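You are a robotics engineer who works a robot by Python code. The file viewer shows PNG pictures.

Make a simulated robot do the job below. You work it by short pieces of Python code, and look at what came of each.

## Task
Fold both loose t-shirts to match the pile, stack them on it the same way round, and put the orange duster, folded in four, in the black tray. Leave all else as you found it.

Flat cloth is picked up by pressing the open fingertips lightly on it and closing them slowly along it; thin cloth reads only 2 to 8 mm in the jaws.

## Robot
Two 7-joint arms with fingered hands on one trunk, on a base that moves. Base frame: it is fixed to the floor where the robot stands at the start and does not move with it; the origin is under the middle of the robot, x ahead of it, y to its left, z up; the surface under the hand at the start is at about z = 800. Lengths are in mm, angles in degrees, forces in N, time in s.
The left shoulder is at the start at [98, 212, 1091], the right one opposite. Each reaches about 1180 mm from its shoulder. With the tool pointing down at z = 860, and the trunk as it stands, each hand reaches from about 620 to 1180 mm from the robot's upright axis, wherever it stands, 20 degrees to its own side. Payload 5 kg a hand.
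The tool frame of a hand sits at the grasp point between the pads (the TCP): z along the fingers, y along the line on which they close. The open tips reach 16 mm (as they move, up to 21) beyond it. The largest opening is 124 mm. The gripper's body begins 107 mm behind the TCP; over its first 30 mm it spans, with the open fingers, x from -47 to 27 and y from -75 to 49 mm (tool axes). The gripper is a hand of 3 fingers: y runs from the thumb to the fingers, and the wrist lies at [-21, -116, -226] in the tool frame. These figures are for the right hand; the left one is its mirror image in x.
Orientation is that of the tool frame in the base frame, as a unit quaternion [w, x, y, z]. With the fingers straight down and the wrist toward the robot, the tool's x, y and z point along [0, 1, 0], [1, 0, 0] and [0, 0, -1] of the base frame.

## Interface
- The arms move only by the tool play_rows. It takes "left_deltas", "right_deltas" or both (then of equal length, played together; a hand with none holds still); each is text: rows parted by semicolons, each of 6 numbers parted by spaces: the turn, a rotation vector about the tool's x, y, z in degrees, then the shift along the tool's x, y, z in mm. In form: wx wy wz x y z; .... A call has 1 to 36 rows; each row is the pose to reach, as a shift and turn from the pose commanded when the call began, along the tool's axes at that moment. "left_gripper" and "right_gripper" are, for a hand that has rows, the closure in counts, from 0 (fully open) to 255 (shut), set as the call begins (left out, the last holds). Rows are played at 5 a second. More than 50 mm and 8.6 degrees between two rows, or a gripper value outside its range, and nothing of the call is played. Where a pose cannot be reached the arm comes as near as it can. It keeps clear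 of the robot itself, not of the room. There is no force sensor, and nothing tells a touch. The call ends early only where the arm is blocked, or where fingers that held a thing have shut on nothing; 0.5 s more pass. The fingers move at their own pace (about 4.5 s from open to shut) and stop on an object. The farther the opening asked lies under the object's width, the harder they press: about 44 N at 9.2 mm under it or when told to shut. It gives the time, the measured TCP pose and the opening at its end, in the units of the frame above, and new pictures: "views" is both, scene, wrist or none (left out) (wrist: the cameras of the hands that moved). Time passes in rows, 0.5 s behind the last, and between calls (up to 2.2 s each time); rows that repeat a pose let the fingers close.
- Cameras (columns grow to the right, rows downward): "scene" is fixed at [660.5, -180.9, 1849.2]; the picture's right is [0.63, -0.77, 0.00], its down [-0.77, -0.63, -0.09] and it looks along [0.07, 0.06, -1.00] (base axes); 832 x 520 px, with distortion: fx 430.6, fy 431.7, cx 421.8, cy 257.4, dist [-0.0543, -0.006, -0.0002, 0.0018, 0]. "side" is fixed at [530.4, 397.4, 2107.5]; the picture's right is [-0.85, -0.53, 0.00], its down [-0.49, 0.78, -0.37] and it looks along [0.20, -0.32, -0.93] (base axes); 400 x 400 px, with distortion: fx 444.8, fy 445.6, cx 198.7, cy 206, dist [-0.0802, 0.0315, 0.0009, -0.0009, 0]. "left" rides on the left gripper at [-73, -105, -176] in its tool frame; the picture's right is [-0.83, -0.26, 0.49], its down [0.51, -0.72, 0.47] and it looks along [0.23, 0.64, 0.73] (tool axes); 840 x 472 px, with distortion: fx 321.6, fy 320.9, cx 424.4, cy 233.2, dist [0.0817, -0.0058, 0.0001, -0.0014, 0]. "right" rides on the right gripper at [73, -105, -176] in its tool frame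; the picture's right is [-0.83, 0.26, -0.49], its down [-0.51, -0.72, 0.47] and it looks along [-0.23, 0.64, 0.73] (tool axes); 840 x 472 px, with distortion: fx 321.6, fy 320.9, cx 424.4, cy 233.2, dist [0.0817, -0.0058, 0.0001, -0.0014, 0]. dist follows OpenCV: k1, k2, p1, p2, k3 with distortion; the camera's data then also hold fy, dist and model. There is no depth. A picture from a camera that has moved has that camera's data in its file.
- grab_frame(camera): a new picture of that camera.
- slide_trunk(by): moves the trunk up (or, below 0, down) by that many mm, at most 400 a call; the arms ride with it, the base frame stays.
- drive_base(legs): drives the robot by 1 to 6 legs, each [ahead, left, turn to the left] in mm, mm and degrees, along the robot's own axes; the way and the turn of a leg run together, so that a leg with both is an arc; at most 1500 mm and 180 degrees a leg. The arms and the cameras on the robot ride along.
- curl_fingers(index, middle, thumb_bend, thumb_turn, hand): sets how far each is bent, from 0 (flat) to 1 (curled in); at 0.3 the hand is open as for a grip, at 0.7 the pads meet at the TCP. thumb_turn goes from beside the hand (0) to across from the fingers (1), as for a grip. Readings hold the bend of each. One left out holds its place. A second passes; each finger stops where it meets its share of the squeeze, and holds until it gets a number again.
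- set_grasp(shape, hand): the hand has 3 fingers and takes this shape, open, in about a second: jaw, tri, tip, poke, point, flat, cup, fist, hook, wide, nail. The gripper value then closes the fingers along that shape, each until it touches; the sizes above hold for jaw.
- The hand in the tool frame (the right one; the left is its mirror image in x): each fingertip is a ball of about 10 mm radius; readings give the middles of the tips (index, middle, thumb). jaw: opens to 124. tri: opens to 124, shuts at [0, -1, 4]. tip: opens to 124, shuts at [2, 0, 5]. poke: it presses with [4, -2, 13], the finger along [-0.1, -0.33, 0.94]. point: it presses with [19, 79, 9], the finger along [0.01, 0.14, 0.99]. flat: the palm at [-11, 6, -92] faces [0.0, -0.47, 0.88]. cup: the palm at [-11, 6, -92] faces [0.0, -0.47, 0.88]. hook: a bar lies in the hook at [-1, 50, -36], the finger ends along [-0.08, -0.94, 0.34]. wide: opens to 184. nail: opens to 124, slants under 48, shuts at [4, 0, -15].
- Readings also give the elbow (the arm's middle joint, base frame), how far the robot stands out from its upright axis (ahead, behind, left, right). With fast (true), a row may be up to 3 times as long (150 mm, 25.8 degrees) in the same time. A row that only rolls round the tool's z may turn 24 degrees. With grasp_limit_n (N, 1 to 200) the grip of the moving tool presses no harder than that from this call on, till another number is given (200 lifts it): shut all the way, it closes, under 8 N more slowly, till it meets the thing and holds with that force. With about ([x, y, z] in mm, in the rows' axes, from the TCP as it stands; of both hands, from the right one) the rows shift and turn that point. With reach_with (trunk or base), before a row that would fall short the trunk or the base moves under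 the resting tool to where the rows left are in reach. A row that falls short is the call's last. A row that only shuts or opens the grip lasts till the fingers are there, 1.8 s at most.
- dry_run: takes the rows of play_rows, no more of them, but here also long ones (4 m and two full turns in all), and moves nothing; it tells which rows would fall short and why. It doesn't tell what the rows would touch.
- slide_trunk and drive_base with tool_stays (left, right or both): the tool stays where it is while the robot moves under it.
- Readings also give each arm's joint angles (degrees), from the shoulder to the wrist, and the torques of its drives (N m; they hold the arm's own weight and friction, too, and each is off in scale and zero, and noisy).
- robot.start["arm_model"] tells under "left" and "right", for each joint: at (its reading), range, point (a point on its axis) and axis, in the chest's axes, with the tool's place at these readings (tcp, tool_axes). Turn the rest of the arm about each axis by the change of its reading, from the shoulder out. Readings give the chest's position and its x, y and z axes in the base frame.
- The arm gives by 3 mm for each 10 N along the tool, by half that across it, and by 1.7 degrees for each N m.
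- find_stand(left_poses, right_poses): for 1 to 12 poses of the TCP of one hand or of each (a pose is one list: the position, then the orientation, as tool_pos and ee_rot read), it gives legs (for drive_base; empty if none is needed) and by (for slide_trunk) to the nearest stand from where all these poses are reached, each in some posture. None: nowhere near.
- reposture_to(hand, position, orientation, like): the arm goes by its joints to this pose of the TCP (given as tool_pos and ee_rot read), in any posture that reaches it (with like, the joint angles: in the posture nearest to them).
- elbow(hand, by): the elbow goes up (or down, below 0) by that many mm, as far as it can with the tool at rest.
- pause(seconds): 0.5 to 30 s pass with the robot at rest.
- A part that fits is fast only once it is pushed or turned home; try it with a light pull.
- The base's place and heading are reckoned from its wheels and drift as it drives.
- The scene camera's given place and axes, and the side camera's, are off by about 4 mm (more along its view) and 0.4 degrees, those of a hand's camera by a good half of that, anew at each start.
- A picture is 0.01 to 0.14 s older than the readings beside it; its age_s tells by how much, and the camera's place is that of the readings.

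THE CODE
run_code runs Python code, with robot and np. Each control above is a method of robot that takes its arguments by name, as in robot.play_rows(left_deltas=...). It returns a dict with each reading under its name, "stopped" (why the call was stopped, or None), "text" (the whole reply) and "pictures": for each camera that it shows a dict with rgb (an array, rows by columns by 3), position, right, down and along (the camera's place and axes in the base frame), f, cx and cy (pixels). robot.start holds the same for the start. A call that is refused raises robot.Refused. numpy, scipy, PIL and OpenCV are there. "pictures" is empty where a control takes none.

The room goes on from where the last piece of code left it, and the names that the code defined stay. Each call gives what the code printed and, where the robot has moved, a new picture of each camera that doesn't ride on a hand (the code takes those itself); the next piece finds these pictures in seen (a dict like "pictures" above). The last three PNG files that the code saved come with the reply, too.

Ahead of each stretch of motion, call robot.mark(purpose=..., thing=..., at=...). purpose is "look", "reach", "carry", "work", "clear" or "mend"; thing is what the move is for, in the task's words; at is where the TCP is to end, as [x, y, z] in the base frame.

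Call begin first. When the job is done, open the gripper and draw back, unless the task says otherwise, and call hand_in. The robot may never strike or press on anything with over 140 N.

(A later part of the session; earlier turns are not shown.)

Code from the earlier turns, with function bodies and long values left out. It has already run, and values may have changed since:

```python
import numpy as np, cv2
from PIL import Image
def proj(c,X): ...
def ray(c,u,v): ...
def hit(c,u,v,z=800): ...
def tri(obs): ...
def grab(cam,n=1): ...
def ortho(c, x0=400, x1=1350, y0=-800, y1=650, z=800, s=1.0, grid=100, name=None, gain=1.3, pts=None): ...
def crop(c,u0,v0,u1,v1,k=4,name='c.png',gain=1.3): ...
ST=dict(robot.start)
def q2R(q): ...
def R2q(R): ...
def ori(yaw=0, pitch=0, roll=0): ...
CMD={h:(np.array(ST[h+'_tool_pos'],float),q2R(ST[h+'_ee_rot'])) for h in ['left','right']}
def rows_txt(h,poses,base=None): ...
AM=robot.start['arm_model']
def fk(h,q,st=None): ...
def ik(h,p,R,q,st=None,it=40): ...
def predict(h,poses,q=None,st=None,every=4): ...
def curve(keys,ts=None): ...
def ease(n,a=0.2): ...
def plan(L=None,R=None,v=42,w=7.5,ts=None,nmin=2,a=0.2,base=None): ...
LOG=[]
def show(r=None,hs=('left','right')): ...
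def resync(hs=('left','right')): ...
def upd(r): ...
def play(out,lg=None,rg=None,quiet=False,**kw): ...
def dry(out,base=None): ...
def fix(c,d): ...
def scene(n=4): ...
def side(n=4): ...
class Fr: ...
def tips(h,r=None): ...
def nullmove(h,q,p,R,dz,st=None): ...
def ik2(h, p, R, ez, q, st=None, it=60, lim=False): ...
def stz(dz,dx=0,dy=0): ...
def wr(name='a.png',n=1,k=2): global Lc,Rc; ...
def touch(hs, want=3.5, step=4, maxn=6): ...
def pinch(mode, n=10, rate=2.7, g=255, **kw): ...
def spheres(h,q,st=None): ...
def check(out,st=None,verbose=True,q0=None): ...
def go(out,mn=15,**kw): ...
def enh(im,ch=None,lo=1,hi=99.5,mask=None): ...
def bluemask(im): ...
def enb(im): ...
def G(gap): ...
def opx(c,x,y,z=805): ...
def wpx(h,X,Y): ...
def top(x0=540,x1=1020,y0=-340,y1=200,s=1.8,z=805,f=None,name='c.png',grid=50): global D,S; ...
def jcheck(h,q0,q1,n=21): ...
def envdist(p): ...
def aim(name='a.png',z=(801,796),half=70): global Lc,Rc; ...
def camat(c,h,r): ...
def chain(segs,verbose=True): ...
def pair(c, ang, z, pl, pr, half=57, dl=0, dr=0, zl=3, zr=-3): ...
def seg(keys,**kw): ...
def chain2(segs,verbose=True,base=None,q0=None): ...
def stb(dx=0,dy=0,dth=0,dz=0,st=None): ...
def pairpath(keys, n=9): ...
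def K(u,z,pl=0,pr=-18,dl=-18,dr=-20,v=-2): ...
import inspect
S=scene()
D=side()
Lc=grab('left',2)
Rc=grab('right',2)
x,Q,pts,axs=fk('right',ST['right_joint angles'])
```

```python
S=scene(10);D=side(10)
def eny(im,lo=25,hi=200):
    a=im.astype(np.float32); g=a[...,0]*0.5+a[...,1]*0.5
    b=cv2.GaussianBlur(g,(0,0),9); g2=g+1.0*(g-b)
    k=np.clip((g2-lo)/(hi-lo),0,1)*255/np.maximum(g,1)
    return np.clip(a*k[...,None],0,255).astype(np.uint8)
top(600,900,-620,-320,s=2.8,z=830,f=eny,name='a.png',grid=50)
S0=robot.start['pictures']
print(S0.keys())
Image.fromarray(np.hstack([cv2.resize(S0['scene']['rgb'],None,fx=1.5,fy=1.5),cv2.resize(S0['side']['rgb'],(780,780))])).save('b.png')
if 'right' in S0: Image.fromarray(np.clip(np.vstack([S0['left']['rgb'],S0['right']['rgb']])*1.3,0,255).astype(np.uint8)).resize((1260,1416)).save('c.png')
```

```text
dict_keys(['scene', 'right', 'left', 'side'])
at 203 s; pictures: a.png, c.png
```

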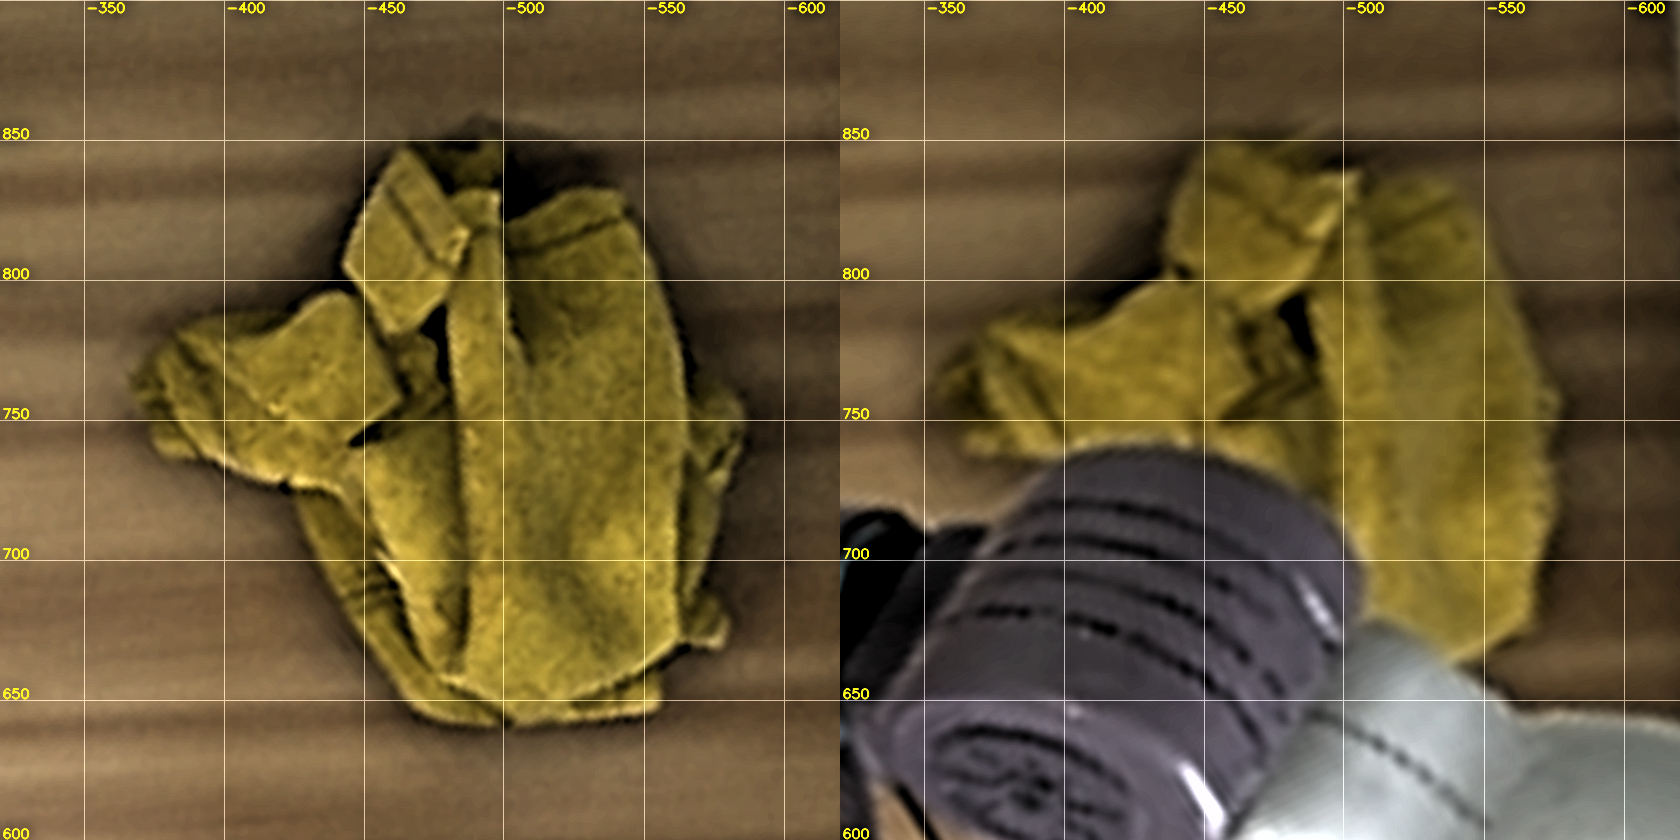

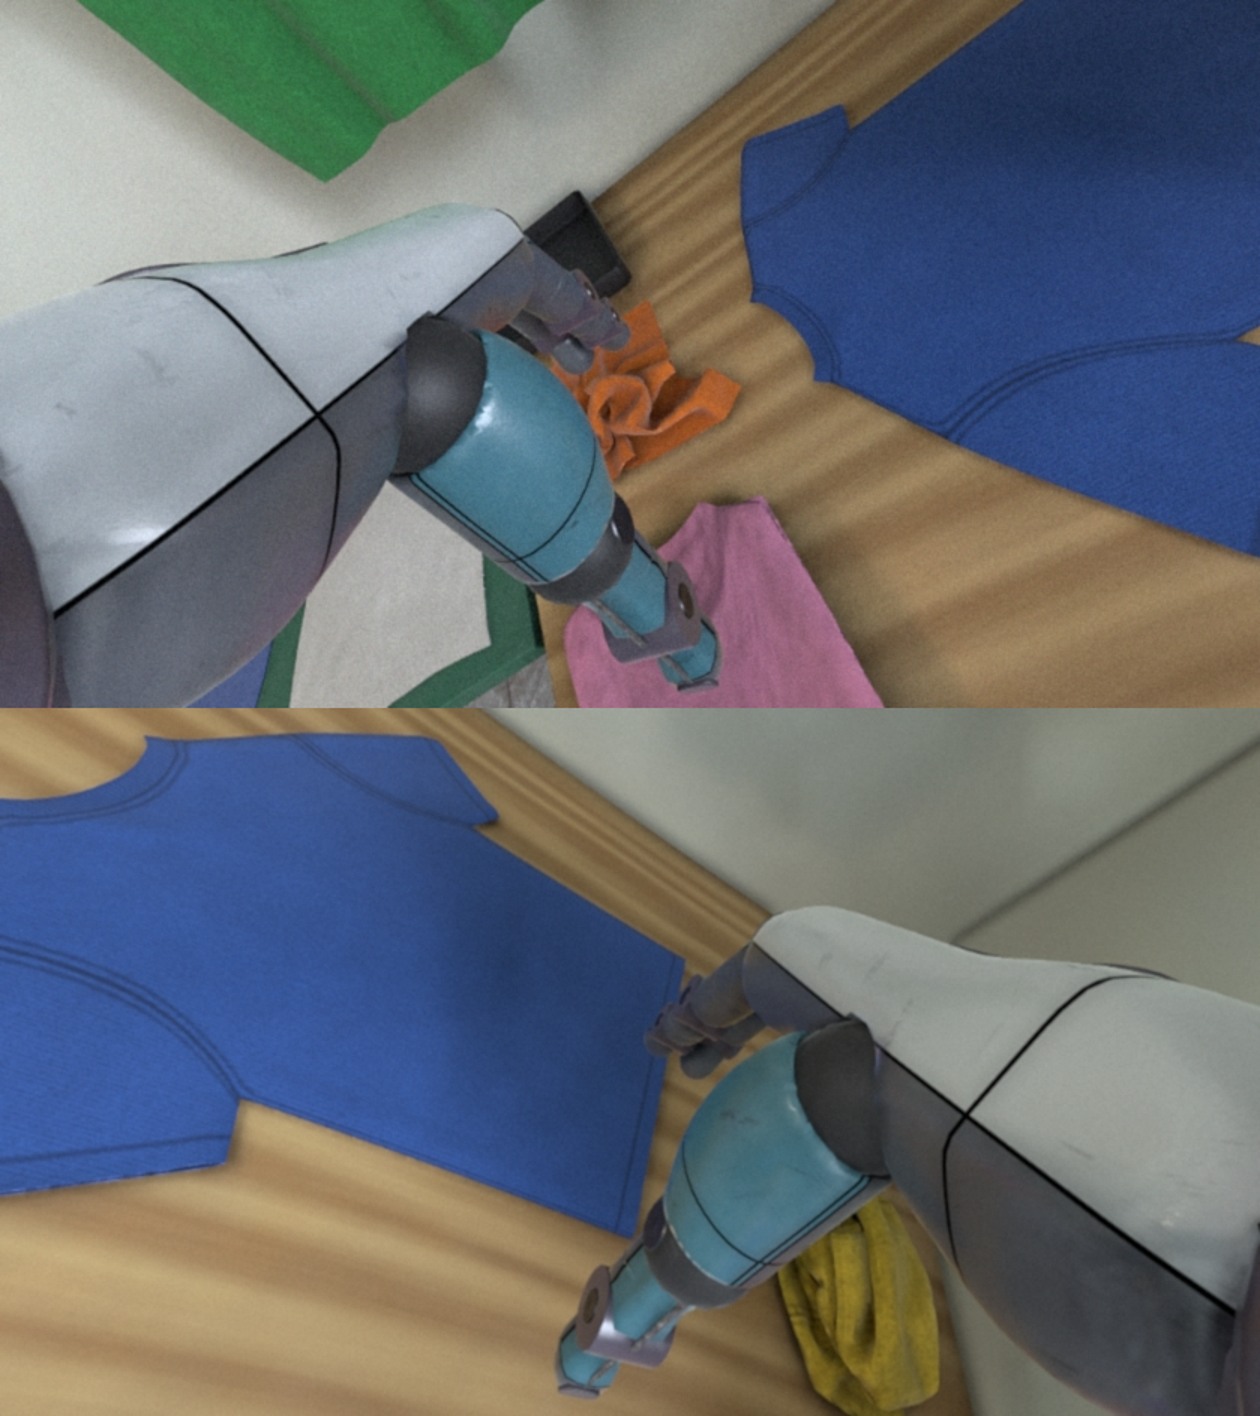

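```python
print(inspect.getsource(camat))
for p,R in [((720,170,1100),ori(-85,40)),((720,170,1100),ori(-95,45)),((700,170,1120),ori(-100,45)),((700,170,1120),ori(-90,55))]:
    c=camat('left',np.array(p,float),R)
    print(p,np.round(c['position']),[tuple(proj(c,np.array(X,float)).round().astype(int)) for X in [(300,-620,1220),(100,-680,1220),(300,-680,1450),(750,-480,830),(780,-150,1080),(780,-150,1380),(300,-500,880)]])
    o=plan(L=[(np.array(p,float),R)]); check(o)
```

```text
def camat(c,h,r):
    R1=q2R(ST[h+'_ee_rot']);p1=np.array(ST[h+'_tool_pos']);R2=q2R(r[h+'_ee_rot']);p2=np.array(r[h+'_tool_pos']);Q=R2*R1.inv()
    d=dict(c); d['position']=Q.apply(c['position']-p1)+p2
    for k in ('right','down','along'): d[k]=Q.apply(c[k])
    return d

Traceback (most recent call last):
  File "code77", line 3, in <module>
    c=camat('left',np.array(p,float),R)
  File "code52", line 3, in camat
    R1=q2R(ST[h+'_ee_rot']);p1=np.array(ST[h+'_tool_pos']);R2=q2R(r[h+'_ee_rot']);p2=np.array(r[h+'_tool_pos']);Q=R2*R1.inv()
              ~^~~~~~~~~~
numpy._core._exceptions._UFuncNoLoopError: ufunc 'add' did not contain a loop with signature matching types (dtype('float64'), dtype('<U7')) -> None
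at 203 s; pictures: none, as the robot has not moved
```

```python
def camp(h,p,R):
    c=Lc0 if h=='left' else Rc0; p1,R1=cam0[h]; Q=R*R1.inv(); d=dict(c); d['position']=Q.apply(np.array(c['position'])-p1)+p
    for k in ('right','down','along'): d[k]=Q.apply(c[k])
    return d
Lc0,Rc0=Lc,Rc; cam0={h:(np.array(ST[h+'_tool_pos']),q2R(ST[h+'_ee_rot'])) for h in ('left','right')}
for p,R in [((720,170,1100),ori(-85,40)),((720,170,1100),ori(-95,45)),((700,170,1120),ori(-100,45)),((700,170,1120),ori(-90,55))]:
    c=camp('left',np.array(p,float),R)
    print(p,np.round(c['position']),[tuple(int(v) for v in proj(c,np.array(X,float))) for X in [(300,-620,1220),(100,-680,1220),(300,-680,1450),(750,-480,830),(780,-150,1080),(780,-150,1380),(300,-500,880)]])
    o=plan(L=[(np.array(p,float),R)]); check(o)
```

```text
(720, 170, 1100) [ 632.  355. 1167.] [(602, 27), (685, -30), (552, -55), (514, 266), (436, 230), (327, 63), (691, 154)]
clear: [('left jlim4', (62, 0)), ('left elbow-pile', (115, 11)), ('left fore-pile', (134, 11)), ('left elbow-table', (135, 11)), ('left jlim6', (167, 11))]
  end left [ 73.  32. -24.  91. 109. -73. -50.] elb [358. 541. 983.]
(720, 170, 1100) [ 665.  373. 1150.] [(552, 97), (611, 60), (506, 33), (489, 307), (416, 263), (314, 104), (636, 202)]
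clear: [('left jlim4', (61, 0)), ('left elbow-pile', (91, 13)), ('left fore-pile', (121, 13)), ('left elbow-table', (126, 13)), ('left jlim6', (131, 13))]
  end left [ 75.  28. -23.  83. 117. -82. -59.] elb [378. 514. 984.]
(700, 170, 1120) [ 663.  377. 1170.] [(523, 125), (575, 92), (480, 64), (469, 328), (398, 288), (295, 131), (603, 224)]
clear: [('left jlim4', (61, 0)), ('left elbow-pile', (91, 14)), ('left jlim6', (115, 14)), ('left elbow-table', (130, 14)), ('left fore-pile', (131, 14))]
  end left [ 77.  27. -23.  83. 120. -86. -58.] elb [385. 511. 993.]
(700, 170, 1120) [ 628.  373. 1135.] [(601, 134), (671, 95), (553, 75), (530, 353), (444, 299), (357, 148), (706, 246)]
clear: [('left jlim4', (61, 0)), ('left fore-pile', (97, 13)), ('left elbow-pile', (98, 13)), ('left elbow-table', (115, 13)), ('left fore-table', (143, 13))]
  end left [ 68.  28. -17.  90. 121. -74. -58.] elb [342. 519. 947.]
at 203 s; pictures: none, as the robot has not moved
```

```python
robot.mark(purpose='look',thing='yellow t-shirt and the room at the right elbow',at=[700,170,1130])
o=plan(L=[(np.array([700,170,1130.]),ori(-92,46))],v=36,w=7); go(o,lg=G(60))
Lc=grab('left',4)
Image.fromarray(np.clip(cv2.resize(Lc['rgb'],None,fx=2,fy=2,interpolation=cv2.INTER_CUBIC)*1.2,0,255).astype(np.uint8)).save('a.png')
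```

```text
clear: [('left jlim4', (61, 0)), ('left elbow-pile', (102, 14)), ('left elbow-table', (128, 14)), ('left fore-pile', (129, 14)), ('left jlim6', (148, 14))]
  end left [ 74.  30. -21.  89. 117. -78. -53.] elb [365. 528. 980.]
t 206.4 rows 15
left pos [ 701.   169.  1129.5] err [ 1.  -1.  -0.5] rerr [ 0.1 -0.3  0.3] gap 56.0 elb [368. 523. 979.]
   tips [[-7.7, 39.1, 4.6], [15.9, 39.0, 4.4], [0.9, -39.9, 3.8]] z [1154.4 1154.4 1098.2] q [ 74.  29. -20.  89. 116. -79. -53.] tq [38.71, 12.3, 12.11, 12.21, 1.49, 0.88, 0.25]
at 206 s; pictures: scene, side, a.png
```

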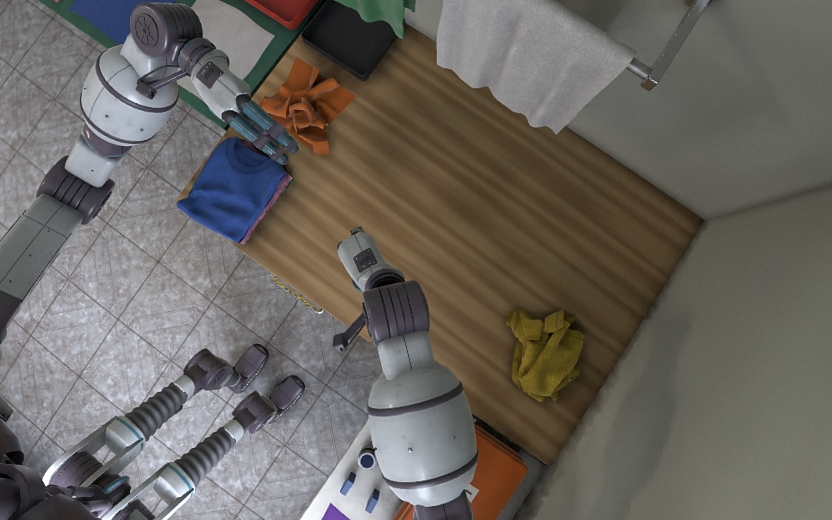

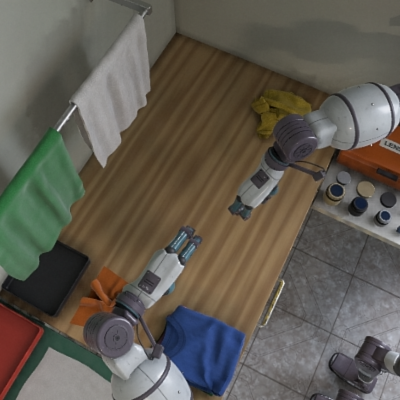

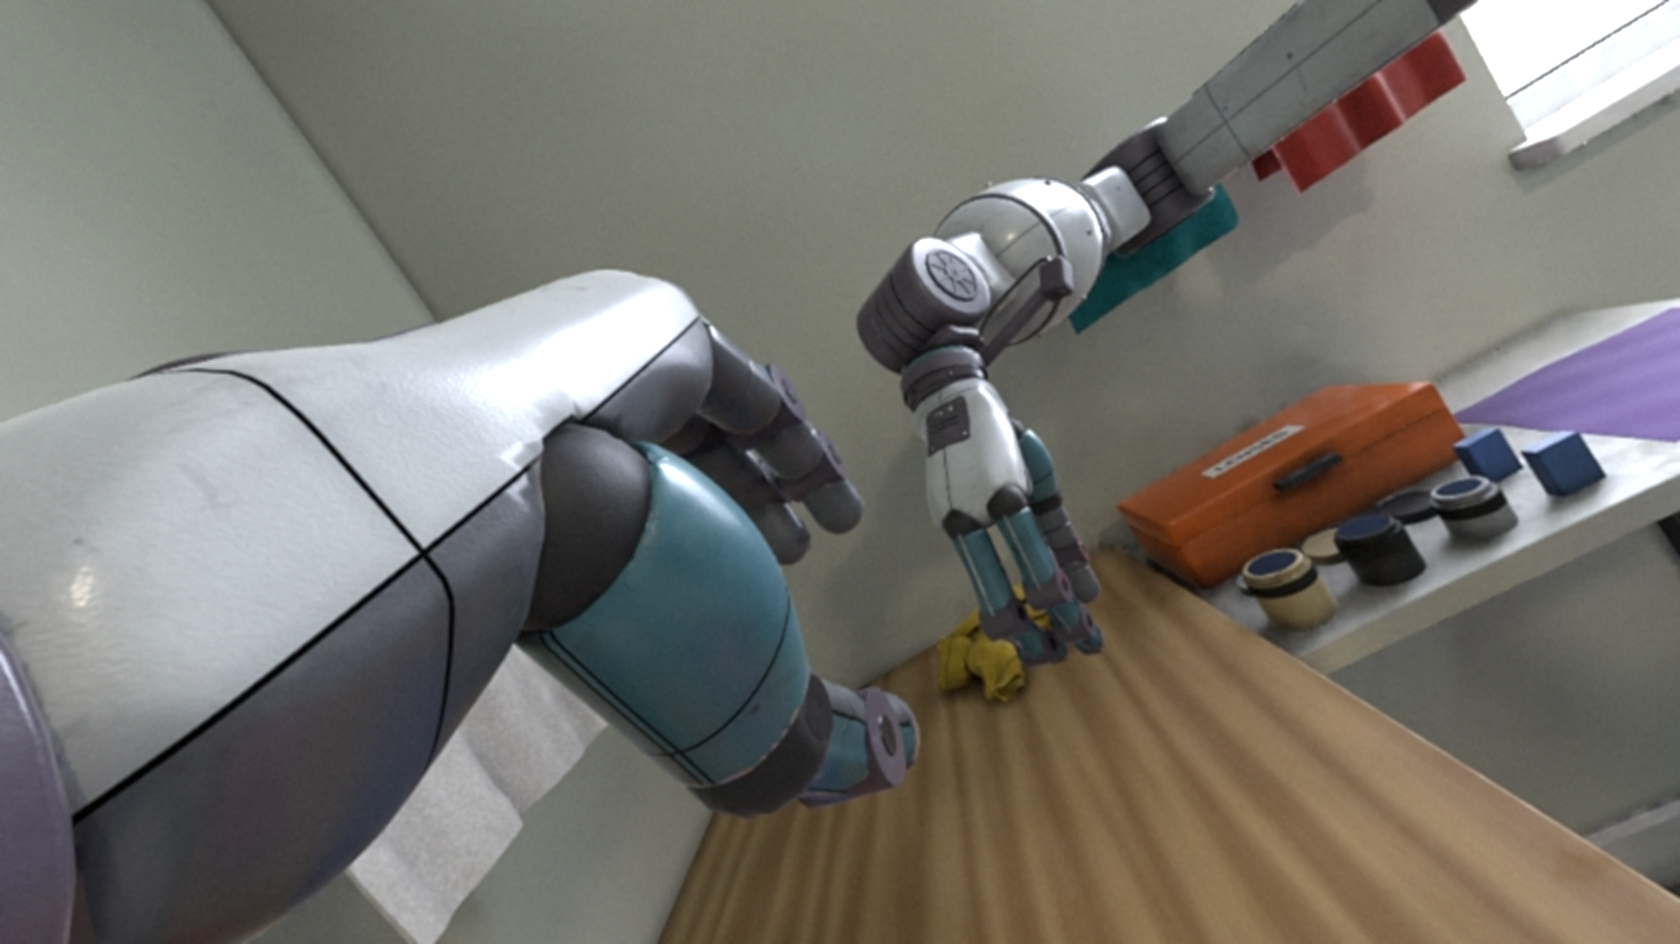

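```python
for nm,uv in dict(tealBL=(1078,333),tealBR=(1238,222),tealTR=(1222,186),redBL=(1303,191),redBR=(1465,78),redTR=(1441,33),redback=(1262,178),sill=(1512,160)).items():
    d=ray(Lc,uv[0]/2,uv[1]/2); d=d[1] if isinstance(d,tuple) else d
    c=np.array(Lc['position']); print(nm,[tuple((c+d*(yy-c[1])/d[1]).round()) for yy in (-560,-600,-660)])
Image.fromarray(np.clip(cv2.resize(Lc['rgb'][0:200,480:840],None,fx=4.5,fy=4.5,interpolation=cv2.INTER_CUBIC)*1.3,0,255).astype(np.uint8)).save('a.png')
```

```text
tealBL [(np.float64(450.0), np.float64(-560.0), np.float64(1122.0)), (np.float64(442.0), np.float64(-600.0), np.float64(1120.0)), (np.float64(430.0), np.float64(-660.0), np.float64(1116.0))]
tealBR [(np.float64(226.0), np.float64(-560.0), np.float64(1136.0)), (np.float64(209.0), np.float64(-600.0), np.float64(1135.0)), (np.float64(182.0), np.float64(-660.0), np.float64(1132.0))]
tealTR [(np.float64(222.0), np.float64(-560.0), np.float64(1185.0)), (np.float64(204.0), np.float64(-600.0), np.float64(1186.0)), (np.float64(178.0), np.float64(-660.0), np.float64(1186.0))]
redBL [(np.float64(152.0), np.float64(-560.0), np.float64(1127.0)), (np.float64(132.0), np.float64(-600.0), np.float64(1125.0)), (np.float64(100.0), np.float64(-660.0), np.float64(1121.0))]
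redBR [(np.float64(-29.0), np.float64(-560.0), np.float64(1140.0)), (np.float64(-57.0), np.float64(-600.0), np.float64(1139.0)), (np.float64(-100.0), np.float64(-660.0), np.float64(1136.0))]
redTR [(np.float64(-29.0), np.float64(-560.0), np.float64(1198.0)), (np.float64(-57.0), np.float64(-600.0), np.float64(1199.0)), (np.float64(-100.0), np.float64(-660.0), np.float64(1200.0))]
redback [(np.float64(182.0), np.float64(-560.0), np.float64(1167.0)), (np.float64(162.0), np.float64(-600.0), np.float64(1167.0)), (np.float64(133.0), np.float64(-660.0), np.float64(1166.0))]
sill [(np.float64(-29.0), np.float64(-560.0), np.float64(1032.0)), (np.float64(-58.0), np.float64(-600.0), np.float64(1026.0)), (np.float64(-101.0), np.float64(-660.0), np.float64(1016.0))]
at 206 s; pictures: a.png
```

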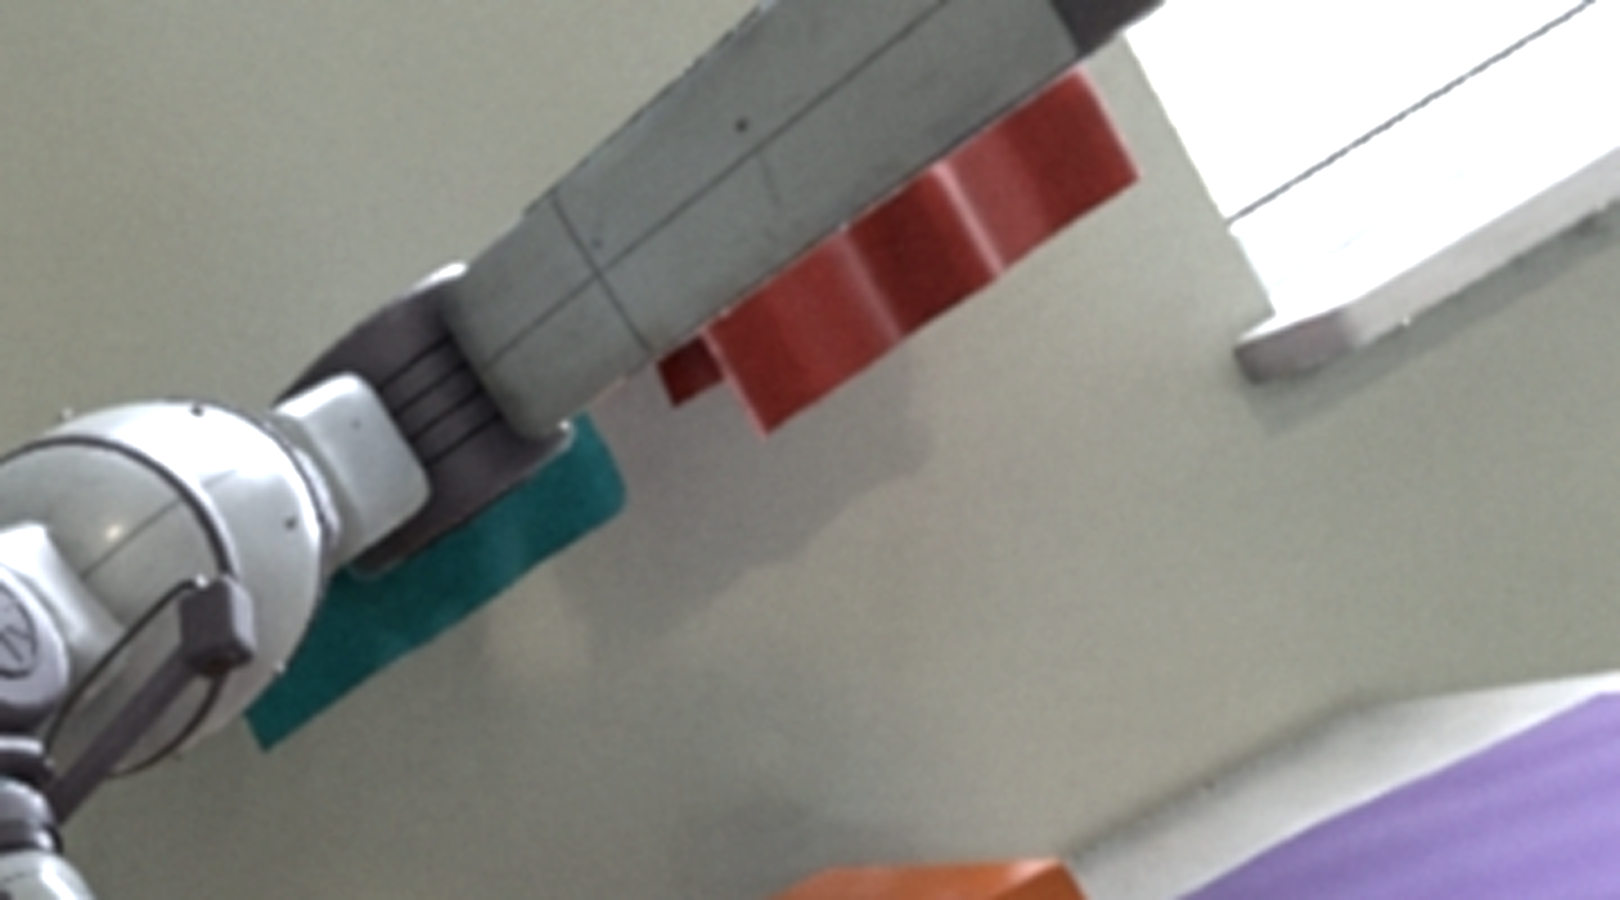

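```python
_env2=envdist
def envdist(p):
    d=_env2(p); d['rrail']=np.linalg.norm(np.maximum(np.maximum(np.array([-120,-720,1125])-p,p-np.array([500,-580,1320])),0)); return d
def swivel(h,q,dz,st=None):
    q=np.array(q,float); p,R,pts,axs=fk(h,q,st); z1=pts[3][2]+dz
    for k in range(400):
        x,Q,pts,axs=fk(h,q,st); J=np.vstack([np.cross(axs,x-pts).T,axs.T*250]); n=np.linalg.svd(J)[2][-1]
        g=(fk(h,q+n*0.1,st)[2][3][2]-pts[3][2])/0.1; e=z1-pts[3][2]
        if abs(e)<1: break
        q=q+n*np.clip(e/g,-1.5,1.5); q=ik(h,p,R,q,st)[0]
    return q
for dz in (-200,-160,150):
    q=swivel('right',ST['right_joint angles'],dz); print('dz',dz,q.round(),fk('right',q)[2][3].round())
    q0={'left':ST['left_joint angles'],'right':q}
    chain2([dict(R=[(np.array([740,-280,1000.]),ori(20,0)),(np.array([815,-495,965.]),ori(-20,0))]),dict(R=[(np.array([820,-480,850.]),ori(-20,0))]),dict(R=[(np.array([800,-400,1100.]),ori(-10,5)),(np.array([820,-150,1400.]),ori(20,30))])],q0=q0)
```

```text
dz -200 [ 75.  43. -36. 109.  78. -87. -19.] [ 327. -430. 1022.]
clear: [('right elbow-rrail', (15, 11)), ('right fore-rrail', (22, 15)), ('right elbow-toolbox', (58, 0)), ('right palm-rwall', (74, 15)), ('right fore-rwall', (79, 15))]
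  end right [ 74.  53. -27.  79.  44. -76.  26.] elb [ 274. -495. 1065.]
clear: [('right elbow-rrail', (26, 0)), ('right fore-rrail', (26, 0)), ('right elbow-toolbox', (55, 3)), ('right palm-rwall', (77, 0)), ('right elbow-shelf', (79, 3))]
  end right [ 67.  50. -28.  76.  40. -66.  28.] elb [ 264. -478. 1022.]
clear: [('right elbow-rrail', (9, 6)), ('right fore-rrail', (39, 4)), ('right elbow-toolbox', (59, 0)), ('right elbow-shelf', (83, 0)), ('right elbow-rwall', (87, 6))]
  end right [102.  37. -25.  96.  55. -81.  14.] elb [ 421. -398. 1177.]
dz -160 [ 81.  47. -45. 109.  83. -80. -18.] [ 326. -456. 1063.]
clear: [('right elbow-rrail', (-15, 10)), ('right fore-rrail', (10, 15)), ('right elbow-rwall', (67, 10)), ('right fore-rwall', (71, 15)), ('right palm-rwall', (74, 15))]
  end right [ 79.  58. -39.  79.  49. -71.  31.] elb [ 267. -516. 1102.]
clear: [('right elbow-rrail', (-4, 0)), ('right fore-rrail', (13, 0)), ('right fore-rwall', (74, 0)), ('right elbow-rwall', (77, 0)), ('right palm-rwall', (77, 0))]
  end right [ 72.  55. -41.  76.  45. -62.  34.] elb [ 263. -500. 1060.]
clear: [('right elbow-rrail', (-12, 5)), ('right fore-rrail', (25, 3)), ('right elbow-rwall', (70, 6)), ('right fore-rwall', (86, 0)), ('right palm-rwall', (91, 0))]
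  end right [106.  42. -33.  96.  59. -76.  17.] elb [ 402. -427. 1203.]
dz 150 [ 143.   50. -128.  109.  116.  -37.  -26.] [ 339. -469. 1372.]
clear: [('right elbow-rrail', (-12, 11)), ('right fore-rrail', (11, 15)), ('right jlim3', (19, 14)), ('right elbow-rwall', (66, 10)), ('right fore-rwall', (71, 15))]
  end right [ 145.   58. -142.   79.   82.  -38.   49.] elb [ 287. -515. 1350.]
clear: [('right elbow-rrail', (-2, 0)), ('right fore-rrail', (14, 0)), ('right jlim3', (18, 1)), ('right fore-rwall', (74, 0)), ('right elbow-rwall', (77, 0))]
  end right [ 134.   54. -142.   76.   74.  -29.   60.] elb [ 328. -496. 1307.]
clear: [('right elbow-rrail', (-7, 4)), ('right jlim1', (7, 15)), ('right jlim3', (18, 2)), ('right fore-rrail', (26, 3)), ('right elbow-rwall', (69, 6))]
  end right [ 168.   51. -126.   96.   92.  -32.   31.] elb [ 253. -475. 1483.]
at 206 s; pictures: none, as the robot has not moved
```

```python
robot.mark(purpose='reach',thing='yellow t-shirt',at=[820,-480,860])
r=robot.elbow(hand='right',by=-190); upd(r); print(r['stopped']); show(r,['right'])
o=plan(R=[(np.array([735,-280,995.]),ori(20,0)),(np.array([810,-490,965.]),ori(-25,0))],v=34,w=7); print(check(o),len(o['right']))
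```

```text
None
right pos [642.2 -65.6 985. ] err [ 1.5 -0.1 -1.6] rerr [-0.2  0.2 -0. ] gap 38.1 elb [ 326. -435. 1027.]
   tips [[8.4, 28.5, 5.3], [-15.1, 29.1, 3.6], [-0.5, -30.2, 3.0]] z [978.  979.6 983.8] q [ 76.  44. -38. 109.  79. -86. -19.] tq [36.69, 10.04, 12.53, 4.28, 0.61, 0.91, 0.14]
clear: [('right elbow-rrail', (8, 11)), ('right fore-rrail', (27, 16)), ('right elbow-toolbox', (62, 0)), ('right elbow-rwall', (80, 10)), ('right palm-rwall', (81, 16))]
  end right [ 74.  54. -28.  82.  41. -78.  33.] elb [ 272. -499. 1066.]
8 17
at 209 s; pictures: scene, side
```

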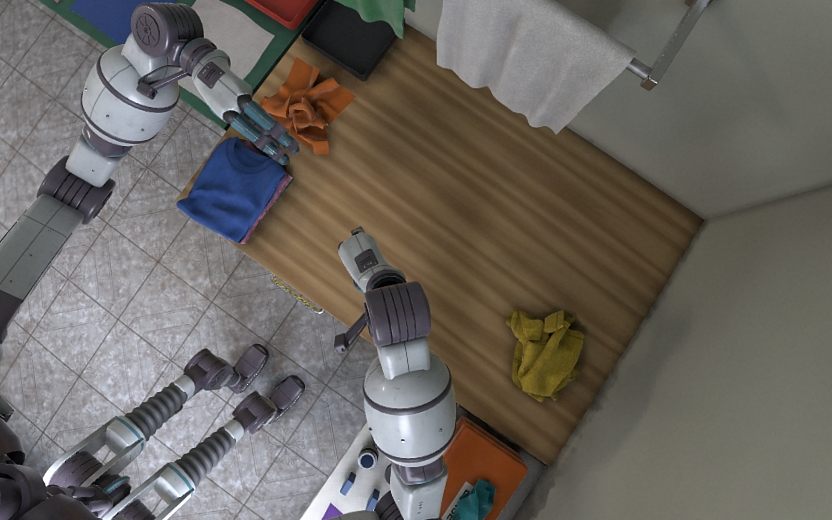

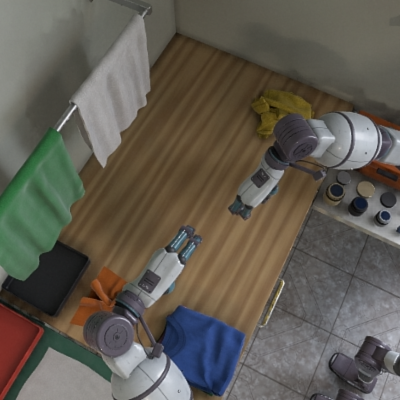

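```python
Lprev=Lc
Lc=grab('left',4)
Image.fromarray(np.clip(cv2.resize(Lc['rgb'],None,fx=2,fy=2,interpolation=cv2.INTER_CUBIC)*1.2,0,255).astype(np.uint8)).save('a.png')
S=scene(4)
Image.fromarray(np.clip(cv2.resize(S['rgb'][380:520,360:600],None,fx=6,fy=6,interpolation=cv2.INTER_CUBIC)*1.5,0,255).astype(np.uint8)).save('b.png')
```

```text
at 209 s; pictures: a.png, b.png
```

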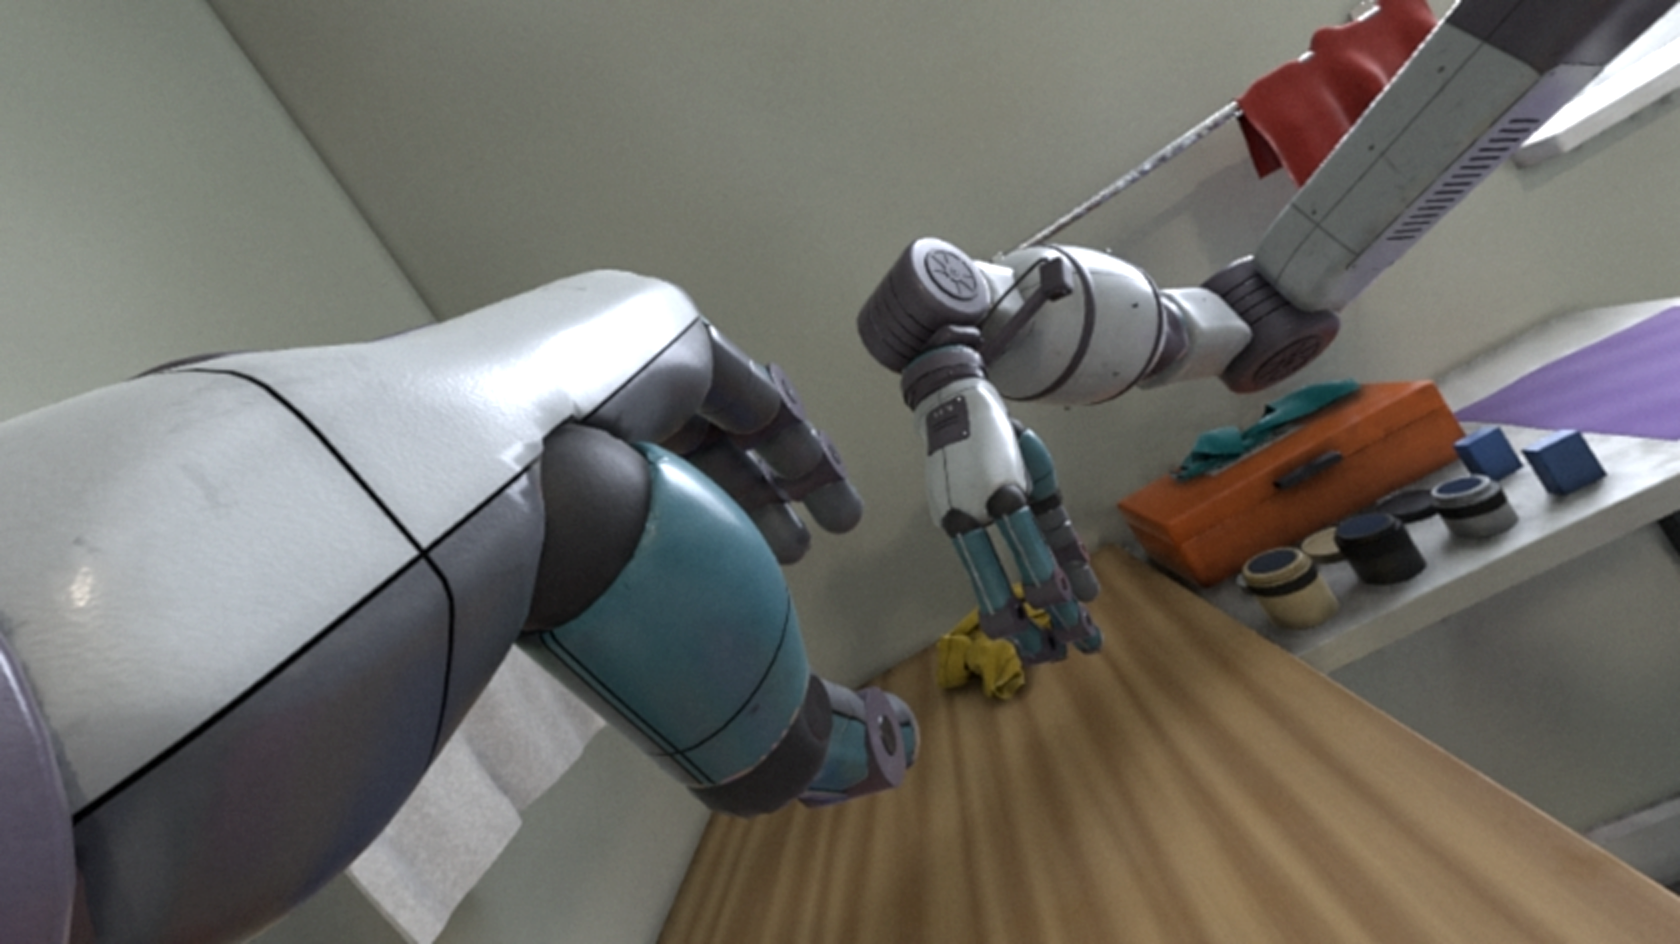

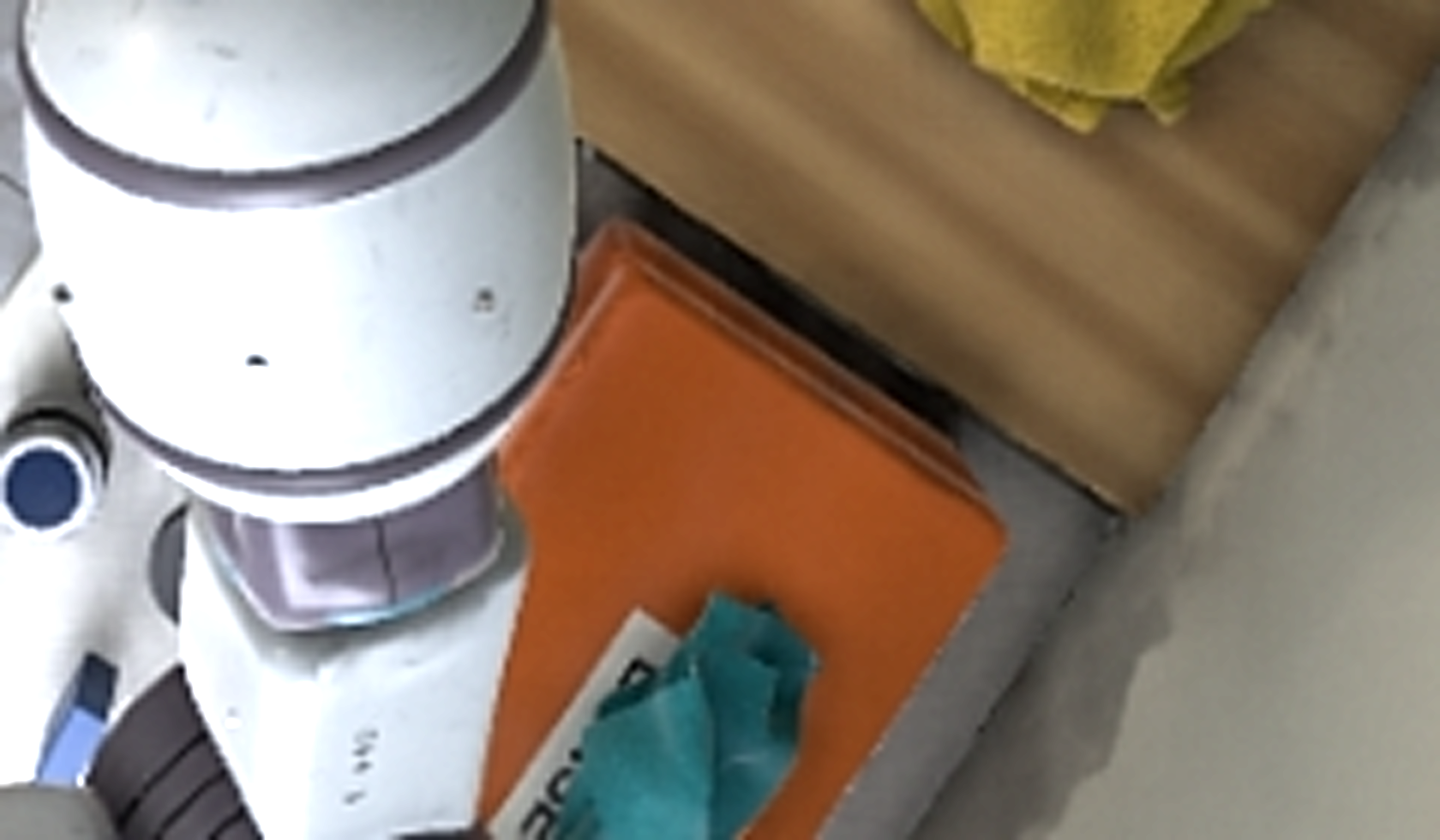

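```python
TEAL_before=Lprev; TEAL_after=Lc
f=lambda c:np.clip(cv2.resize(c['rgb'][0:260,480:840],None,fx=3.4,fy=3.4,interpolation=cv2.INTER_CUBIC)*1.3,0,255).astype(np.uint8)
Image.fromarray(np.vstack([f(Lprev),f(Lc)])).save('a.png')
c=np.array(Lc['position'])
for nm,uv in dict(r1=(1025,243),r2=(1130,177),r3=(1235,108),r4=(1305,57),r5=(1365,12)).items():
    d=ray(Lc,uv[0]/2,uv[1]/2); print(nm,[(c+d*(yy-c[1])/d[1]).round().tolist() for yy in (-560,-600)])
import glob,os
print(len(glob.glob('/workdir/runs/start0/*')), sorted(glob.glob('/workdir/runs/start0/*'))[:30])
print([ (i,r['clock'],r['right_elbow']) for i,r in enumerate(LOG) if r['right_elbow'][1]<-480])
```

```text
r1 [[452.0, -560.0, 1260.0], [444.0, -600.0, 1264.0]]
r2 [[306.0, -560.0, 1256.0], [292.0, -600.0, 1259.0]]
r3 [[174.0, -560.0, 1255.0], [154.0, -600.0, 1258.0]]
r4 [[91.0, -560.0, 1259.0], [67.0, -600.0, 1263.0]]
r5 [[24.0, -560.0, 1263.0], [-3.0, -600.0, 1267.0]]
9 ['/workdir/runs/start0/a.png', '/workdir/runs/start0/b.png', '/workdir/runs/start0/c.png', '/workdir/runs/start0/l.png', '/workdir/runs/start0/now.json', '/workdir/runs/start0/pics', '/workdir/runs/start0/printed.txt', '/workdir/runs/start0/r.png', '/workdir/runs/start0/s.png']
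[(2, 7.0, [484.1, -495.1, 1054.9]), (8, 20.3, [372.8, -483.1, 1041.0]), (9, 22.6, [318.1, -517.9, 1005.0]), (10, 24.5, [318.2, -518.0, 1004.0]), (11, 25.8, [322.0, -516.0, 1005.9]), (12, 27.8, [316.0, -521.0, 1012.1]), (16, 34.5, [368.0, -489.0, 1047.9]), (27, 58.6, [359.2, -498.1, 1069.9]), (31, 70.7, [378.1, -481.1, 1055.8]), (34, 80.4, [373.9, -484.7, 1054.0]), (35, 83.1, [269.2, -554.0, 1101.0]), (36, 89.2, [232.1, -570.0, 1098.1]), (37, 90.8, [217.0, -575.1, 1076.8]), (38, 92.9, [220.9, -573.0, 1069.9]), (39, 93.5, [220.9, -573.0, 1069.9]), (40, 94.3, [222.0, -573.1, 1070.1]), (41, 96.2, [228.9, -570.0, 1069.0]), (42, 101.0, [365.0, -494.1, 1083.0]), (43, 103.4, [269.9, -553.1, 1074.9]), (44, 105.0, [269.8, -553.1, 1075.9]), (45, 108.9, [269.8, -553.1, 1075.9]), (46, 109.9, [270.0, -554.1, 1074.9]), (47, 114.0, [366.0, -492.0, 1084.0]), (49, 126.3, [305.0, -535.1, 1096.0]), (50, 131.2, [305.0, -535.1, 1096.0]), (51, 133.9, [305.0, -535.1, 1096.0]), (76, 202.2, [329.9, -499.0, 1221.9]), (77, 206.4, [329.9, -499.0, 1221.9])]
at 209 s; pictures: a.png
```

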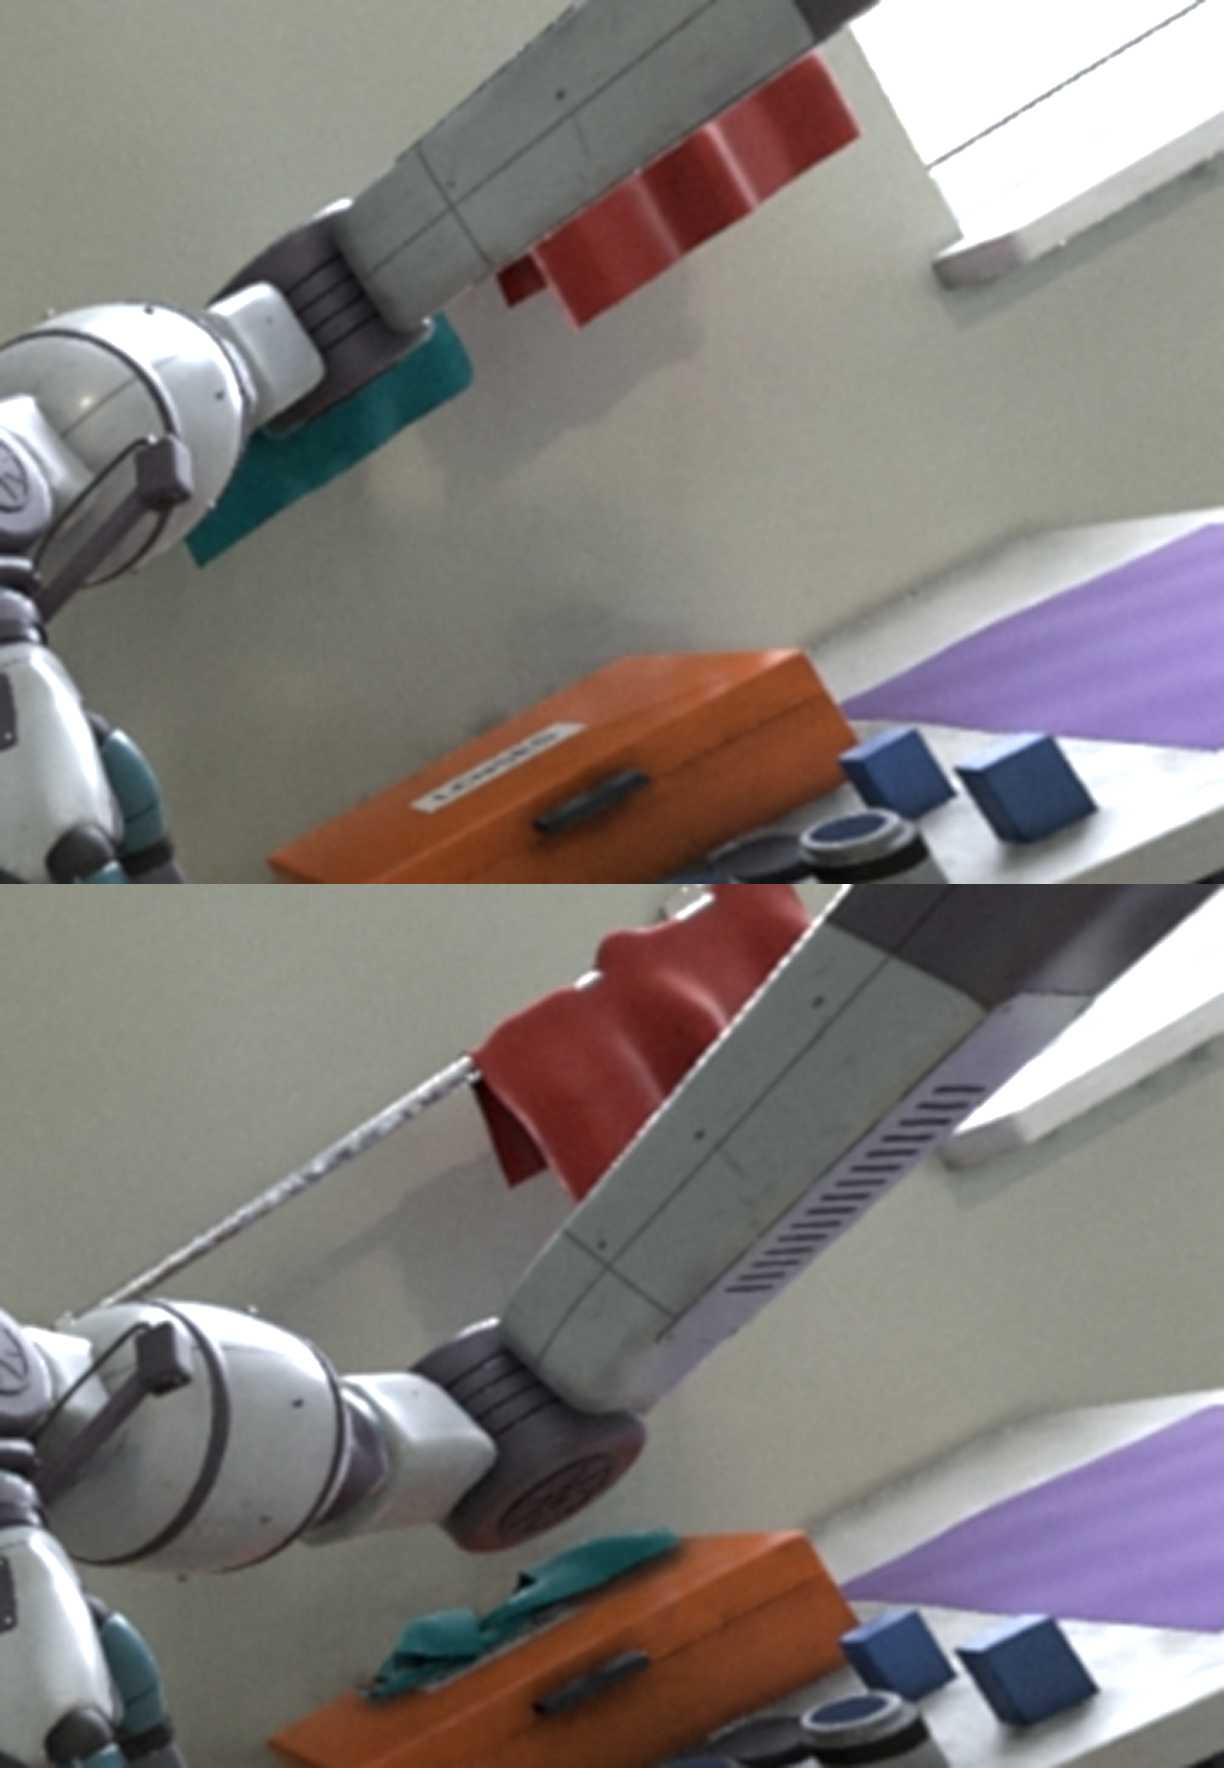

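```python
def bx(p,lo,hi): return np.linalg.norm(np.maximum(np.maximum(np.array(lo)-p,p-np.array(hi)),0))
def envdist(p):
    d=_env2(p); d['rrail']=bx(p,[-120,-720,1235],[540,-550,1280])-15; d['red']=bx(p,[-120,-720,1115],[185,-545,1290])-15; d['teal']=bx(p,[170,-610,880],[450,-480,925]); return d
o=plan(R=[(np.array([735,-280,995.]),ori(20,0)),(np.array([812,-485,960.]),ori(-25,0))],v=34,w=7); go(o,rg=G(45))
Rc=grab('right',6); Lc=grab('left',4)
Image.fromarray(np.clip(cv2.resize(Rc['rgb'][150:472,130:560],None,fx=3.6,fy=3.6,interpolation=cv2.INTER_CUBIC)*1.6,0,255).astype(np.uint8)).save('a.png')
```

```text
clear: [('right elbow-red', (-1, 10)), ('right fore-rrail', (29, 16)), ('right elbow-teal', (34, 3)), ('right upper-red', (61, 10)), ('right elbow-toolbox', (62, 0))]
  end right [ 74.  54. -28.  82.  41. -77.  34.] elb [ 274. -496. 1063.]
Traceback (most recent call last):
  File "code85", line 4, in <module>
    o=plan(R=[(np.array([735,-280,995.]),ori(20,0)),(np.array([812,-485,960.]),ori(-25,0))],v=34,w=7); go(o,rg=G(45))
                                                                                                       ~~^^^^^^^^^^^^
  File "code19", line 40, in go
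    if m<mn: raise RuntimeError('not played: clearance %d'%m)
             ^^^^^^^^^^^^^^^^^^^^^^^^^^^^^^^^^^^^^^^^^^^^^^^^
RuntimeError: not played: clearance -1
at 209 s; pictures: none, as the robot has not moved
```

```python
def moved(base,dy):
    return {h:(p+[0,dy,0],R) for h,(p,R) in base.items()}
for dy in (80,120):
    st=stb(0,dy,0,0); b=moved(CMD,dy); q0={h:ST[h+'_joint angles'] for h in b}
    print('dy',dy)
    for sg in [dict(R=[(np.array([760,-250,995.]),ori(20,0)),(np.array([812,-485,960.]),ori(-25,0))]),dict(R=[(np.array([820,-480,850.]),ori(-25,0))]),dict(R=[(np.array([830,-400,1100.]),ori(-10,5)),(np.array([840,-120,1400.]),ori(20,30))])]:
        o=plan(base=b,**sg); check(o,st=st,q0=q0); q0=dict(check.q); b['right']=o['right'][-1]
```

```text
dy 80
clear: [('right fore-rrail', (44, 16)), ('right elbow-red', (45, 11)), ('right elbow-teal', (75, 7)), ('right elbow-toolbox', (78, 2)), ('right palm-rwall', (86, 16))]
  end right [ 75.  56. -27.  73.  44. -73.  25.] elb [ 269. -427. 1079.]
clear: [('right elbow-red', (61, 0)), ('right fore-rrail', (64, 0)), ('right elbow-teal', (67, 2)), ('right fore-teal', (70, 2)), ('right elbow-toolbox', (74, 2))]
  end right [ 69.  52. -29.  68.  42. -63.  26.] elb [ 266. -409. 1040.]
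clear: [('right fore-rrail', (41, 6)), ('right elbow-red', (64, 4)), ('right elbow-teal', (69, 0)), ('right elbow-rrail', (72, 11)), ('right fore-teal', (76, 0))]
  end right [103.  40. -25.  90.  58. -79.   9.] elb [ 410. -336. 1184.]
dy 120
clear: [('right fore-rrail', (53, 17)), ('right elbow-red', (71, 12)), ('right palm-rwall', (86, 17)), ('right elbow-shelf', (87, 0)), ('right elbow-toolbox', (94, 4))]
  end right [ 77.  56. -27.  68.  46. -70.  21.] elb [ 271. -389. 1087.]
clear: [('right fore-rrail', (72, 0)), ('right fore-teal', (83, 2)), ('right palm-rwall', (88, 0)), ('right elbow-toolbox', (92, 2)), ('right elbow-red', (93, 0))]
  end right [ 71.  53. -28.  62.  44. -61.  21.] elb [ 271. -371. 1049.]
clear: [('right fore-rrail', (54, 6)), ('right fore-teal', (89, 0)), ('right palm-rwall', (92, 0)), ('right elbow-red', (94, 5)), ('right elbow-toolbox', (95, 0))]
  end right [102.  42. -24.  88.  61. -78.   5.] elb [ 397. -312. 1186.]
at 209 s; pictures: none, as the robot has not moved
```

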